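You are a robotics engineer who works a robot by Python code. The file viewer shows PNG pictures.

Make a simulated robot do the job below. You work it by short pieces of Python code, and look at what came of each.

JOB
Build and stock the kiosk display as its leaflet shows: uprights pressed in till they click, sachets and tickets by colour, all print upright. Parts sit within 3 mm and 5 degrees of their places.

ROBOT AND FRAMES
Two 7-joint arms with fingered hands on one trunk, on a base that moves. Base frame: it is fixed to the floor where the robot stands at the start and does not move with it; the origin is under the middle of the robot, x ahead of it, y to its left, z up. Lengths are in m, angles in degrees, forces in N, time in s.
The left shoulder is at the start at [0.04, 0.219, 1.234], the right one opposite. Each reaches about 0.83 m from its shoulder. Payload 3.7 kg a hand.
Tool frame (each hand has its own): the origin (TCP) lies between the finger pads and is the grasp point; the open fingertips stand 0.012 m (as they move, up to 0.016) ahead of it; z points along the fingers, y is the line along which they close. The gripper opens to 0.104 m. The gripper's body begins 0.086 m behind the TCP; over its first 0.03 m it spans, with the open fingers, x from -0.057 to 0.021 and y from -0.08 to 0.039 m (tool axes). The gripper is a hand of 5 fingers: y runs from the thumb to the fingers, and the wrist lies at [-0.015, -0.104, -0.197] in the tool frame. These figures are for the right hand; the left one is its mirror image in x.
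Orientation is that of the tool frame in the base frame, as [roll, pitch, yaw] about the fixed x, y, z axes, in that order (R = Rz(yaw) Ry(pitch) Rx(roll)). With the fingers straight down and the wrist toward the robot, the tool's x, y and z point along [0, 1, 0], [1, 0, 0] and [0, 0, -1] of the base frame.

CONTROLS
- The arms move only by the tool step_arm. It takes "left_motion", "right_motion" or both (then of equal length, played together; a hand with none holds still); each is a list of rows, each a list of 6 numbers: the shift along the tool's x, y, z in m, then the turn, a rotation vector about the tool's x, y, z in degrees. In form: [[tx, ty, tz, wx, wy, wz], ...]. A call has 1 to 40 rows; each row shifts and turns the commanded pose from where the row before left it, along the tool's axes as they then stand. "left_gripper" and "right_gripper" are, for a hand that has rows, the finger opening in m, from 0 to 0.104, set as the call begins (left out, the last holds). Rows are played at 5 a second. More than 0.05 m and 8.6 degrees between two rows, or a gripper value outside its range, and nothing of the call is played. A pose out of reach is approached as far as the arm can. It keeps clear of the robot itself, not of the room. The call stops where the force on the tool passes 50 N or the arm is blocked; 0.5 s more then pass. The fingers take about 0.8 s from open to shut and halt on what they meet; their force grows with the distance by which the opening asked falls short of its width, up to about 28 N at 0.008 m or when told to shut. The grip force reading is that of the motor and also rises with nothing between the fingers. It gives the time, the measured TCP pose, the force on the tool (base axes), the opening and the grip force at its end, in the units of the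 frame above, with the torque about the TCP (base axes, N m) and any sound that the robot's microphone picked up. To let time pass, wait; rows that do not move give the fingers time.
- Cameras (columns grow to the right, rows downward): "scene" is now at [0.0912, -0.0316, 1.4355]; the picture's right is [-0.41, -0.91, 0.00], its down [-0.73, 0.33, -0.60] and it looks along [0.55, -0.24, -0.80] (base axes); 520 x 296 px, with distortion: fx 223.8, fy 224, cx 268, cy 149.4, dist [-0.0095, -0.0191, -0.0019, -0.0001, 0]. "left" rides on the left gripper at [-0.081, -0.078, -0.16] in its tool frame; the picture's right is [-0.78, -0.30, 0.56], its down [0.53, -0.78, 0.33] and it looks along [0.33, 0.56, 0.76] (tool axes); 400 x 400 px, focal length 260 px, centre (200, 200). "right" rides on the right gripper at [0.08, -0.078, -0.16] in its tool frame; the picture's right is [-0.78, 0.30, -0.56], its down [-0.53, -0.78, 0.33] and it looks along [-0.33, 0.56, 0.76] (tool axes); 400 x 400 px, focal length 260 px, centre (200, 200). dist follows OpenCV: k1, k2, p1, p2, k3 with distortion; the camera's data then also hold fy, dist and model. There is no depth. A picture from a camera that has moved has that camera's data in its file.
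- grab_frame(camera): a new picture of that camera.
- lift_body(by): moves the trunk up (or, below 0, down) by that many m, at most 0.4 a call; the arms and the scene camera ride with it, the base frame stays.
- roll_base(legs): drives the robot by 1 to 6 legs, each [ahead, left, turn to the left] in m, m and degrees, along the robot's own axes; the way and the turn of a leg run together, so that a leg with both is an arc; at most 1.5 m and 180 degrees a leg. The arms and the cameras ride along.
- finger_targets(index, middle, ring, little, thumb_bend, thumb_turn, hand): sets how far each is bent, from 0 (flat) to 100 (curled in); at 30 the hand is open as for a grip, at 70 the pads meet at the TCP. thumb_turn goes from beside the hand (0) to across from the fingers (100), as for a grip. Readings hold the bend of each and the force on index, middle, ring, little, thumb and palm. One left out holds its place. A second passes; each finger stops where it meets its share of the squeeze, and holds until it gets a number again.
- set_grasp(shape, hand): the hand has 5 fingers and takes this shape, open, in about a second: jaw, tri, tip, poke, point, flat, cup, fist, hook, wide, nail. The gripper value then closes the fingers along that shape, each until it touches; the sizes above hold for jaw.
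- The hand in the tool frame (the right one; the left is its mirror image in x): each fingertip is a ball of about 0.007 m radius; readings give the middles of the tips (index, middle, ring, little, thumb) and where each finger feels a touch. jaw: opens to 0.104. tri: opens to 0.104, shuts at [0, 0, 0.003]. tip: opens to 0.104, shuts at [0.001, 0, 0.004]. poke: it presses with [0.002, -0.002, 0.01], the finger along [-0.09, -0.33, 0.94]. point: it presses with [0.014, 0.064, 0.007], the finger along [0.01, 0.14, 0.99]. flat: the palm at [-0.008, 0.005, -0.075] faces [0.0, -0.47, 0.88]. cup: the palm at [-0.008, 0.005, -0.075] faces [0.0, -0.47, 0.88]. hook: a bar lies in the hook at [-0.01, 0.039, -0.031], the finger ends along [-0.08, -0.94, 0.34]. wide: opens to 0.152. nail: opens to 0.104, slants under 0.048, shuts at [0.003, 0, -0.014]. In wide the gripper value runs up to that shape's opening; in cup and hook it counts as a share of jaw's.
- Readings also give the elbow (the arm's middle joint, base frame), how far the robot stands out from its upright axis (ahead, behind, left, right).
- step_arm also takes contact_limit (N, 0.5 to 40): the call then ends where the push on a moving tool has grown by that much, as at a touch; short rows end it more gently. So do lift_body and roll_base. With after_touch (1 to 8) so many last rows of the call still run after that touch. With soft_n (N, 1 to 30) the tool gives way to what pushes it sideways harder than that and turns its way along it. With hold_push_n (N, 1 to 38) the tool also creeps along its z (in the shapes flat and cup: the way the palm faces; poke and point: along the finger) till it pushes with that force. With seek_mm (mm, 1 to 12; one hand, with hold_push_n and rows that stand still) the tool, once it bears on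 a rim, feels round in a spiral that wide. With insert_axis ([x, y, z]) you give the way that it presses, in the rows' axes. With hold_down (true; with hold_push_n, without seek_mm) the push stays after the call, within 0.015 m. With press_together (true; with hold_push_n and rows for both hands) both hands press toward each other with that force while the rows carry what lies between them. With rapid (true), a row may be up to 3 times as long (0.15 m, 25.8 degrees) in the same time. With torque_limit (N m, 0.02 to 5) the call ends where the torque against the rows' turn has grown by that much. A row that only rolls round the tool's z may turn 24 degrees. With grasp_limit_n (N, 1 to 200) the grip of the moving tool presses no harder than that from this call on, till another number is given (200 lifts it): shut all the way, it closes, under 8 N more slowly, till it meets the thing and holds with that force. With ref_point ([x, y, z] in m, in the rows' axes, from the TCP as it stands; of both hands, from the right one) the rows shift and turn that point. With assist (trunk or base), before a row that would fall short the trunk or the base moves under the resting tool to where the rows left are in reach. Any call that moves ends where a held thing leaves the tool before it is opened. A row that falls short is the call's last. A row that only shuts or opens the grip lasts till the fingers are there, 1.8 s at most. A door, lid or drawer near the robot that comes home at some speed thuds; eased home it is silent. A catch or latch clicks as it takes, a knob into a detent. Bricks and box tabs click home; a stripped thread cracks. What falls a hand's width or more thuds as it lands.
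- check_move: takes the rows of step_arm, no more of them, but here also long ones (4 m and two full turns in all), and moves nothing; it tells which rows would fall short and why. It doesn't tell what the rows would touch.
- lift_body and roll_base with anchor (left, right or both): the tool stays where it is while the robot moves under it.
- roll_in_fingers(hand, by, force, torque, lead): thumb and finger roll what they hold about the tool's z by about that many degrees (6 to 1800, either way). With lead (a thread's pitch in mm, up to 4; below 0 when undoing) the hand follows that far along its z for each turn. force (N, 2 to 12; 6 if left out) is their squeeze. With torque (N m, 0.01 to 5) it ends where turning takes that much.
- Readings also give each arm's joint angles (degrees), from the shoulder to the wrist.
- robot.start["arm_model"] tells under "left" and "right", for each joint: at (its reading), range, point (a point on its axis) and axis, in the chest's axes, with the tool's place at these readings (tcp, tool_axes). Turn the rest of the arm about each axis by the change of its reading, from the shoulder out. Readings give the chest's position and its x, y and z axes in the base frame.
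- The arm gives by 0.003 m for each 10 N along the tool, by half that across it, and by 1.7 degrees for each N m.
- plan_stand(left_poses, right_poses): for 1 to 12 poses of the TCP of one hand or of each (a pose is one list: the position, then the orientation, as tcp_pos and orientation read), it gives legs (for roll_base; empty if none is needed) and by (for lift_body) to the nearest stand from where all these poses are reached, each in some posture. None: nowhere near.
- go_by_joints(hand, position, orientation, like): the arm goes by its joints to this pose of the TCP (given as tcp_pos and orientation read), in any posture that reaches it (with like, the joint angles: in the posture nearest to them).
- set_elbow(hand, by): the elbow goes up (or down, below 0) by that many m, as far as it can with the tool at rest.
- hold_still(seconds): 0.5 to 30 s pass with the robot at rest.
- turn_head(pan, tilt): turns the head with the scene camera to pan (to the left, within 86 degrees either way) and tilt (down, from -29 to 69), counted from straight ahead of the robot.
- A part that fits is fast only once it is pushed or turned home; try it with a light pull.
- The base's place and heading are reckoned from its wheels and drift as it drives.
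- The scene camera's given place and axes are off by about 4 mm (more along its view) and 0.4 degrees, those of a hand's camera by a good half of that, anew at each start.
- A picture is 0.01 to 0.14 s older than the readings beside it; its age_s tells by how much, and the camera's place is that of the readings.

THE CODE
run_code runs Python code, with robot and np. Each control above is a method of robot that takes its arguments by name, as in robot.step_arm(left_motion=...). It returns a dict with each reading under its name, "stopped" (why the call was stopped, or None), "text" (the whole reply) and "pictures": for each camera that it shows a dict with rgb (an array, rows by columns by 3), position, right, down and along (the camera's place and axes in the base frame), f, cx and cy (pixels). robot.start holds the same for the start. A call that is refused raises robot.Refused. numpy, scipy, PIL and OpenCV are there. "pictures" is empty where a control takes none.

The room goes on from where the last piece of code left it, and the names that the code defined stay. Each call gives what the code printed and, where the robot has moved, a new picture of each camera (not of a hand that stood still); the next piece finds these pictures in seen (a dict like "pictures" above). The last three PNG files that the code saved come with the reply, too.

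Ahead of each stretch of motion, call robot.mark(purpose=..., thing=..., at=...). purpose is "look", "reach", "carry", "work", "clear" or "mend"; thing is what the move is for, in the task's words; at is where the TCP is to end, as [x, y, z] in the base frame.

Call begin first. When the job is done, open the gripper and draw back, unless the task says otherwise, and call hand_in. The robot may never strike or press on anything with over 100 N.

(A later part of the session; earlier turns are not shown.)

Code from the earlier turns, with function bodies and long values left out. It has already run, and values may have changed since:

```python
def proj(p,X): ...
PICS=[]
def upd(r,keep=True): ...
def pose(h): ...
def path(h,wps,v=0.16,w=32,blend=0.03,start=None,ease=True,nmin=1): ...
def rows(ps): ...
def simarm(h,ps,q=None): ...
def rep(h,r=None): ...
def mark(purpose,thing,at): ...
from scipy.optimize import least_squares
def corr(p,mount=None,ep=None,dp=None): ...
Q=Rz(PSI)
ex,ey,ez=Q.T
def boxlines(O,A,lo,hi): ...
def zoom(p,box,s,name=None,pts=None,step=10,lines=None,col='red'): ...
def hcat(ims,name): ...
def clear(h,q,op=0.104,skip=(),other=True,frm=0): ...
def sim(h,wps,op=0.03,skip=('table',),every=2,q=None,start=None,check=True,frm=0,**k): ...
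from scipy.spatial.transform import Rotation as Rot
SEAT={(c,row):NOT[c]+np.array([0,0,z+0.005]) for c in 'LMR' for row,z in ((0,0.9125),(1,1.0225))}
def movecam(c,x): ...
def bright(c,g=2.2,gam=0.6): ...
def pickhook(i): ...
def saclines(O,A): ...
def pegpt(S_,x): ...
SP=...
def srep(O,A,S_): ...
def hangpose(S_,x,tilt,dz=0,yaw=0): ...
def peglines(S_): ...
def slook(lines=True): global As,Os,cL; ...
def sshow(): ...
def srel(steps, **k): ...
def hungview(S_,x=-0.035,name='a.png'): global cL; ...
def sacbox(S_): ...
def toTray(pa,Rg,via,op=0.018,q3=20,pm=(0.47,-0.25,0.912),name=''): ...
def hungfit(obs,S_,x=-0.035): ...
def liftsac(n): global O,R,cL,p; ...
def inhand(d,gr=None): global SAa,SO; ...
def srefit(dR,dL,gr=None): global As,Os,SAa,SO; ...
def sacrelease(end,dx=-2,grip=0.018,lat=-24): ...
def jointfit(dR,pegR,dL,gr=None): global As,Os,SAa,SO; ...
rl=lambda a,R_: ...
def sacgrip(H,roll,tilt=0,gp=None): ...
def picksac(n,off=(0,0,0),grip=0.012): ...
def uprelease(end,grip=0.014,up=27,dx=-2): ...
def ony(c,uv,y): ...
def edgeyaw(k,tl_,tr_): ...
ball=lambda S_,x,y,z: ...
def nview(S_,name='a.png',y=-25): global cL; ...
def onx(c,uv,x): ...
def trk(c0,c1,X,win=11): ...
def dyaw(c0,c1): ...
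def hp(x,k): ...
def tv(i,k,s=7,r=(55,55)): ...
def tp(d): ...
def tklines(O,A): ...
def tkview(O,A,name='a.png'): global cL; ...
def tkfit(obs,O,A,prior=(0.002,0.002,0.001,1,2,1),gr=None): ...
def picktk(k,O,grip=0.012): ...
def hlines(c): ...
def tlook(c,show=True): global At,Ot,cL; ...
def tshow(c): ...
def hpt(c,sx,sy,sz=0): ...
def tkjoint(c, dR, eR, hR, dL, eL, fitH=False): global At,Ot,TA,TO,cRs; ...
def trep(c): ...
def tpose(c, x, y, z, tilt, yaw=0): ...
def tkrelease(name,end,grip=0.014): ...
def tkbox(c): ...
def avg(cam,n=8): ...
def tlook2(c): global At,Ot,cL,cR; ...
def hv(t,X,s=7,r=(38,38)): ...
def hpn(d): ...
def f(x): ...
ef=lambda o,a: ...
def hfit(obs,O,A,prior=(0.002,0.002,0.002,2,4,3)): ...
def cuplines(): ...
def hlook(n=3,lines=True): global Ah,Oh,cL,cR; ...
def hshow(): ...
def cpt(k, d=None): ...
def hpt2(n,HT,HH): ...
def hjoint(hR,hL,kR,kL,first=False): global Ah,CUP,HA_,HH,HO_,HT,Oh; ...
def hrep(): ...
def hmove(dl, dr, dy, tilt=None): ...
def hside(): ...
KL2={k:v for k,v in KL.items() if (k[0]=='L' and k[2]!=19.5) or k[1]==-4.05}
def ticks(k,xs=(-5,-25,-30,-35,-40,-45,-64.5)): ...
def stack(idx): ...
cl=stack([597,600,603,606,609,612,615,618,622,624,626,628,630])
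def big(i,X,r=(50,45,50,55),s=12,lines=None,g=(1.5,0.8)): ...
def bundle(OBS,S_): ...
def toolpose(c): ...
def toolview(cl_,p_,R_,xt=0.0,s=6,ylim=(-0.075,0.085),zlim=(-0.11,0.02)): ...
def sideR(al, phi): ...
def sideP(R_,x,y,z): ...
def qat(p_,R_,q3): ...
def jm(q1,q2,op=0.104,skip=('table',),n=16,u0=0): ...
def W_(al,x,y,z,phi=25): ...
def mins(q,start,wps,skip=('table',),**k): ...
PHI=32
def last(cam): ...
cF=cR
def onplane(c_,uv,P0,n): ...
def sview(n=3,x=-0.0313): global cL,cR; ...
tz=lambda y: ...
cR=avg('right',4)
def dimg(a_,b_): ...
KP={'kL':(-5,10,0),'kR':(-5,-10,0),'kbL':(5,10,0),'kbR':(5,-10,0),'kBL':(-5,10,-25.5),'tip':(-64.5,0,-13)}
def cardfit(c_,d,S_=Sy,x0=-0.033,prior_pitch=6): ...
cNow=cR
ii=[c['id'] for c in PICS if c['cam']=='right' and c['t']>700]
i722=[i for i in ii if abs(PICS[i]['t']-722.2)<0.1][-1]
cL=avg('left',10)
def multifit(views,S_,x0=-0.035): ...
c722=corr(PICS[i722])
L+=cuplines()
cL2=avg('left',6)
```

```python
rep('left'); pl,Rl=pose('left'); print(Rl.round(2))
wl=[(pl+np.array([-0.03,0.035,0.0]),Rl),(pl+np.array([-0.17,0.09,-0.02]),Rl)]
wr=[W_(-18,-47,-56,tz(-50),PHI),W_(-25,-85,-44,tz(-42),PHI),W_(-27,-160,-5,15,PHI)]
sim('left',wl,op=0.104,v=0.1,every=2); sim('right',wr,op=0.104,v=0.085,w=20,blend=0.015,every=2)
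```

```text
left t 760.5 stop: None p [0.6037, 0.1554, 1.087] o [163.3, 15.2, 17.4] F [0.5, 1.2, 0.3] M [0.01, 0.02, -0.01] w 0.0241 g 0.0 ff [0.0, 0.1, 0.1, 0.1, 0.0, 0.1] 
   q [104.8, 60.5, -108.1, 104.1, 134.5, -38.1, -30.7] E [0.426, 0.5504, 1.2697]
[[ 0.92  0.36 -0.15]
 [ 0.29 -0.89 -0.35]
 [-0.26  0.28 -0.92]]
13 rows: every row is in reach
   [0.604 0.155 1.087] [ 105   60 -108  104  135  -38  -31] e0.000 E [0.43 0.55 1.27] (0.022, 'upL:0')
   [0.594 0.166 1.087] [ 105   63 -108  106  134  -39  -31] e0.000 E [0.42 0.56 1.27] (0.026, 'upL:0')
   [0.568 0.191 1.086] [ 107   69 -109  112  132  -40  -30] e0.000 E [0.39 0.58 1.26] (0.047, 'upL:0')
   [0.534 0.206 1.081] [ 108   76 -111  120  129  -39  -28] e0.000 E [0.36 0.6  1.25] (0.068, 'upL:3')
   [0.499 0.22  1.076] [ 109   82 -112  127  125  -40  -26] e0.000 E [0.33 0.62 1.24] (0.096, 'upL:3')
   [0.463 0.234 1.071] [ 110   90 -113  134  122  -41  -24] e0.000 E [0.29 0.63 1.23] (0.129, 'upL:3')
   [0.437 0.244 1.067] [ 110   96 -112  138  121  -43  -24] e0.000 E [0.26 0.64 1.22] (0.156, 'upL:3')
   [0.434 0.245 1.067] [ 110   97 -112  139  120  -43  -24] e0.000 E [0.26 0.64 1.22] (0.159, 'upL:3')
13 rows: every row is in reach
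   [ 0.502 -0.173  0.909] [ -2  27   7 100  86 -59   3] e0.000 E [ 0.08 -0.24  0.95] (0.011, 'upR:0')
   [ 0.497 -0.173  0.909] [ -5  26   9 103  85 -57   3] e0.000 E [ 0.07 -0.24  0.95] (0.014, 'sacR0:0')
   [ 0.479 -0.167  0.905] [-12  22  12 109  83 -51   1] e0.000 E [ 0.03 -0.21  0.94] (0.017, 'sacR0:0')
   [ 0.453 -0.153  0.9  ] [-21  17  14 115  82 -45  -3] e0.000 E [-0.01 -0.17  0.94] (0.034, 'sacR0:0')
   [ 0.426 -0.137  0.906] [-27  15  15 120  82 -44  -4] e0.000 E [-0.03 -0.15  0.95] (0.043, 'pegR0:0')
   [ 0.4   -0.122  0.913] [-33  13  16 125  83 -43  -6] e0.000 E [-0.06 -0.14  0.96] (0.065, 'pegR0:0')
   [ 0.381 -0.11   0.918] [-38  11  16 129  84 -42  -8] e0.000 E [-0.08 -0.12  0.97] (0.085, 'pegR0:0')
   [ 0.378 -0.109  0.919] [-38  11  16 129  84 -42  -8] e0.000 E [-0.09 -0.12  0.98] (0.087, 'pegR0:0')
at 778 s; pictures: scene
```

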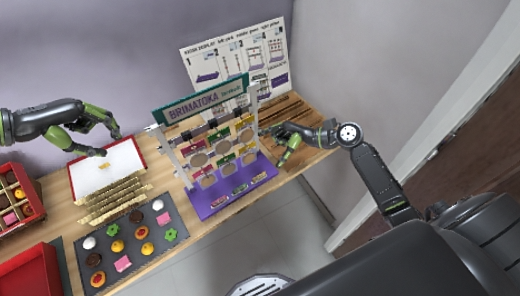

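```python
wl=[(pl+np.array([-0.03,0.025,0.0]),Rl),(pl+np.array([-0.16,0.05,-0.01]),Rl)]
pr=path('right',wr,v=0.085,w=20,blend=0.015); plf=path('left',wl,v=0.1,nmin=len(pr)-1)
print(len(pr),len(plf),min(clear('left',x[0],0.06,('table',)) for x in simarm('left',plf)))
assert len(pr)==len(plf)
mark('clear','kiosk display',wr[-1][0])
r=upd(robot.step_arm(left_motion=rows(plf),right_motion=rows(pr),left_gripper=0.06)); rep('right',r); rep('left')
cS=avg('scene',4); cR=avg('right',4); cL=avg('left',4)
zoom(cS,(130,40,320,230),6,'a.png',step=20)
zoom(bright(cR,1.3,0.9),(0,0,300,320),4,'b.png',step=20)
zoom(cL,(0,0,400,400),3,'c.png',step=20)
```

```text
14 14 (0.03, 'upL:0')
right t 782.0 stop: None p [0.3806, -0.1075, 0.9197] o [152.9, -57.6, 87.9] F [0.1, 0.0, 0.0] M [0.04, 0.0, 0.01] w 0.0937 g 0.1 ff [0.1, 0.0, 0.0, 0.1, 0.1, 0.0] 
   q [-38.7, 13.9, 13.7, 129.2, 83.5, -38.1, -7.3] E [-0.0872, -0.1379, 0.9831]
   >> left joints allow a turn about the tool's z of: [200.0, -10.0]
   >> right joints allow a turn about the tool's z of: [50.0, -190.0]
left t 782.0 stop: None p [0.4432, 0.2043, 1.0796] o [163.2, 15.2, 17.4] F [0.3, 0.1, -0.9] M [-0.02, 0.02, -0.01] w 0.0586 g 0.1 ff [0.0, 0.0, 0.1, 0.0, 0.0, 0.0] 
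   q [110.1, 86.7, -111.7, 138.9, 114.8, -37.1, -12.8] E [0.3059, 0.626, 1.2371]
frame sd 0.88
frame sd 4.5
frame sd 2.87
at 789 s; pictures: scene, right, left, a.png, b.png, c.png
```

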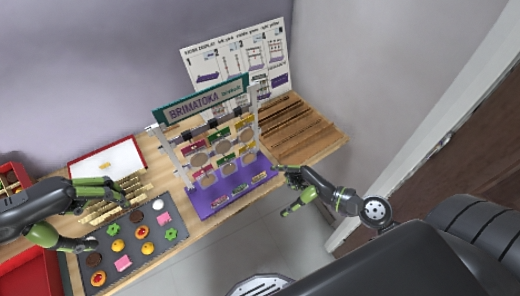

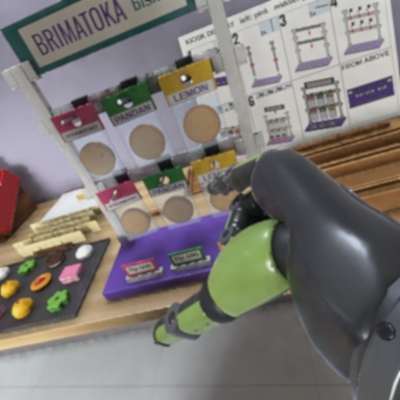

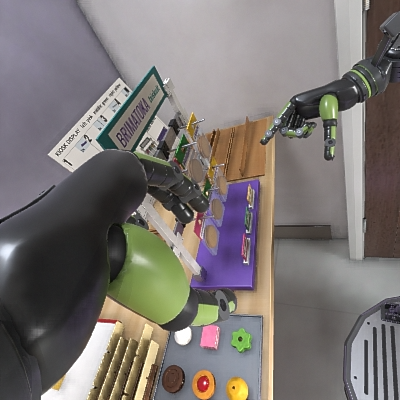

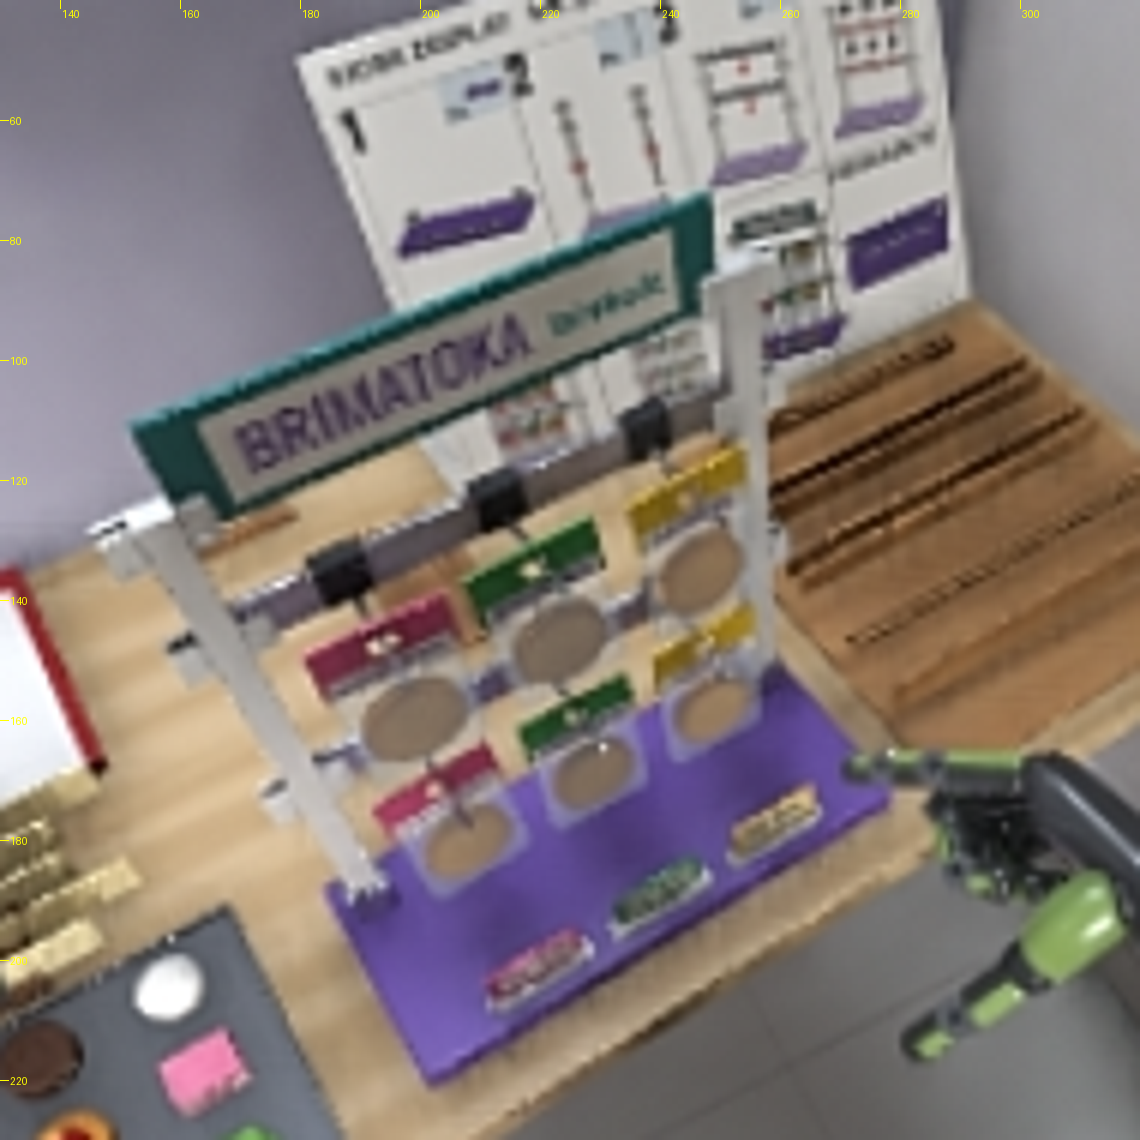

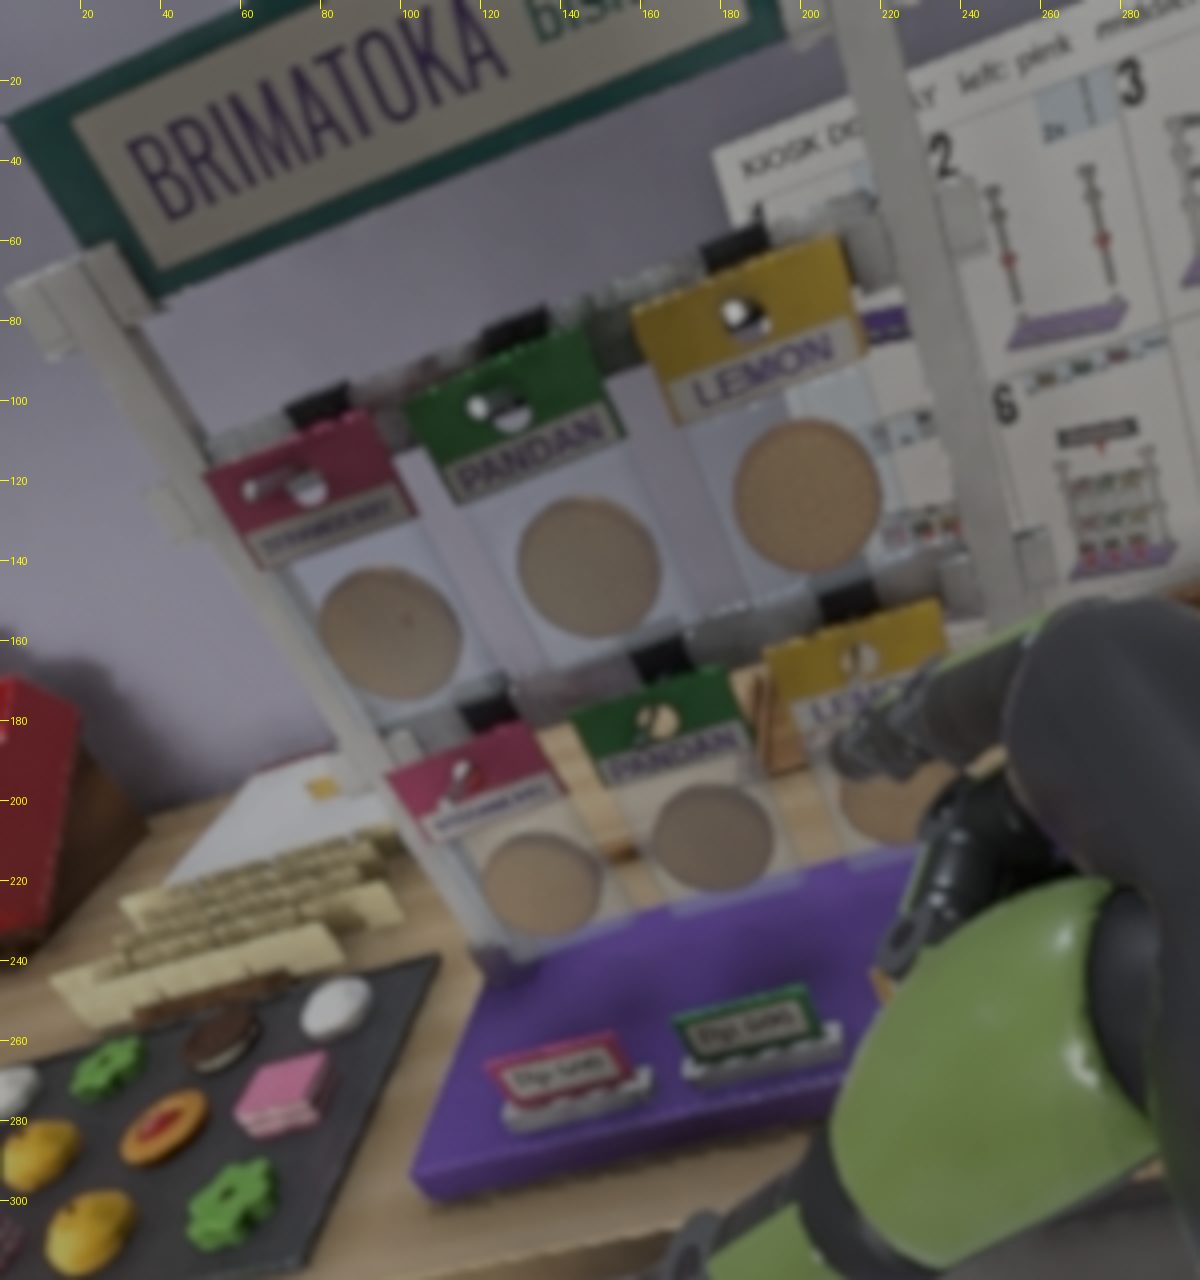

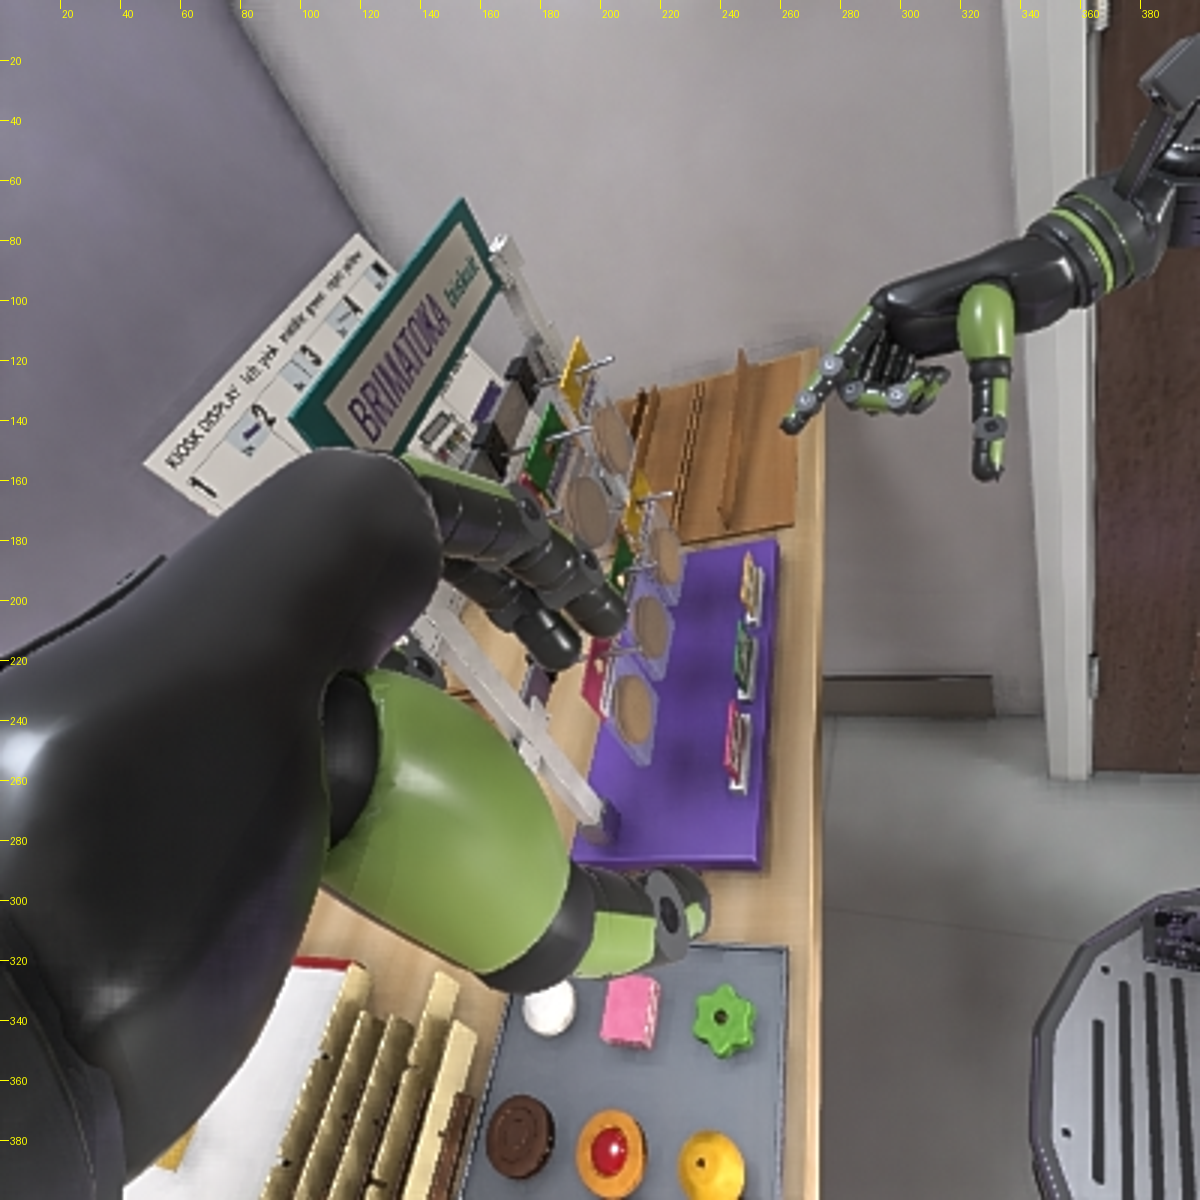

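```python
hcat([zoom(cL2,(205,120,245,190),13,step=5),zoom(cL2,(228,38,258,92),16,step=5)],'a.png')
def fcam(x): return np.concatenate([(proj(movecam(cL2,x),cpt(k))-uv)/0.5 for k,uv in KL2.items()]+[x[:3]/0.0015,x[3:]/0.004])
cc=movecam(cL2,least_squares(fcam,np.zeros(6),x_scale=0.001).x)
for s_,uv,yy in (('L',(214.2,132.0),8.3),('R',(238.2,44.3),8.9)):
    P0=cpt((s_,0,yy,0)); print(s_,'top corner rel slot mouth',((onplane(cc,uv,P0,ey)-P0)@Q*1e3).round(1))
```

```text
L top corner rel slot mouth [-0.2  0.  37.6]
R top corner rel slot mouth [ 1.2 -0.  36.2]
at 789 s; pictures: a.png
```

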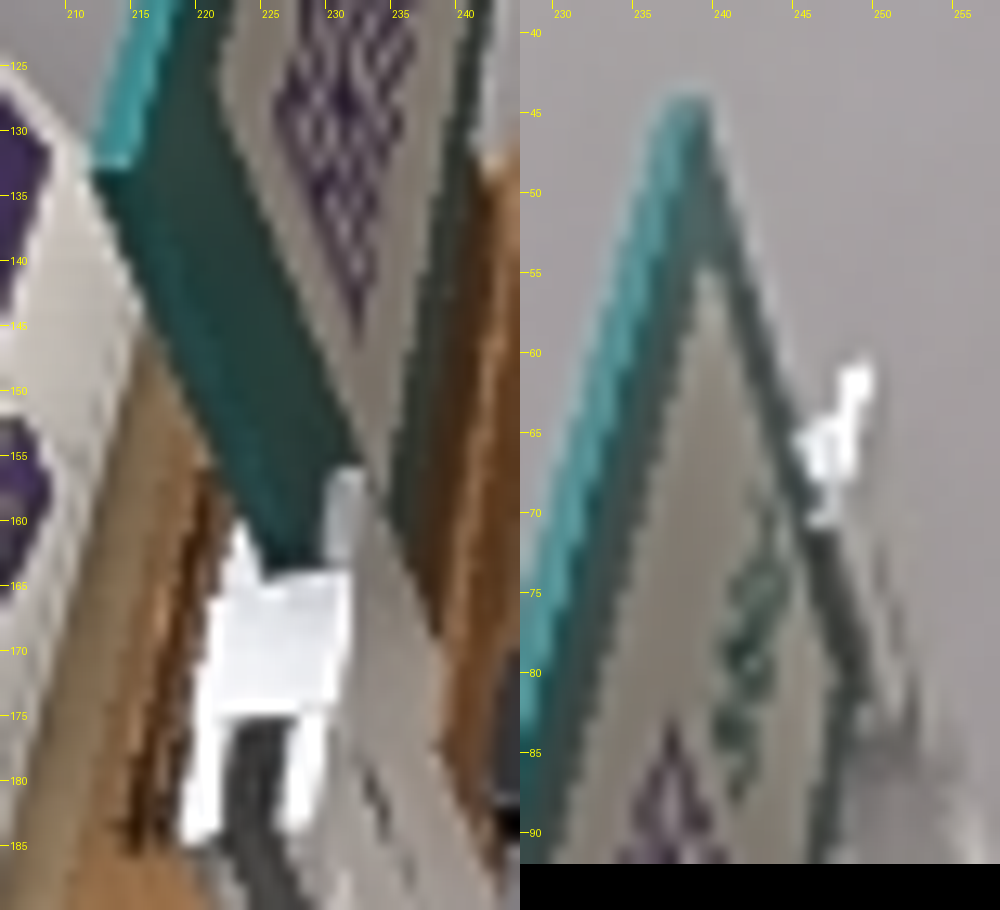

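Request:
hand_in()

```text
Handed in.
```

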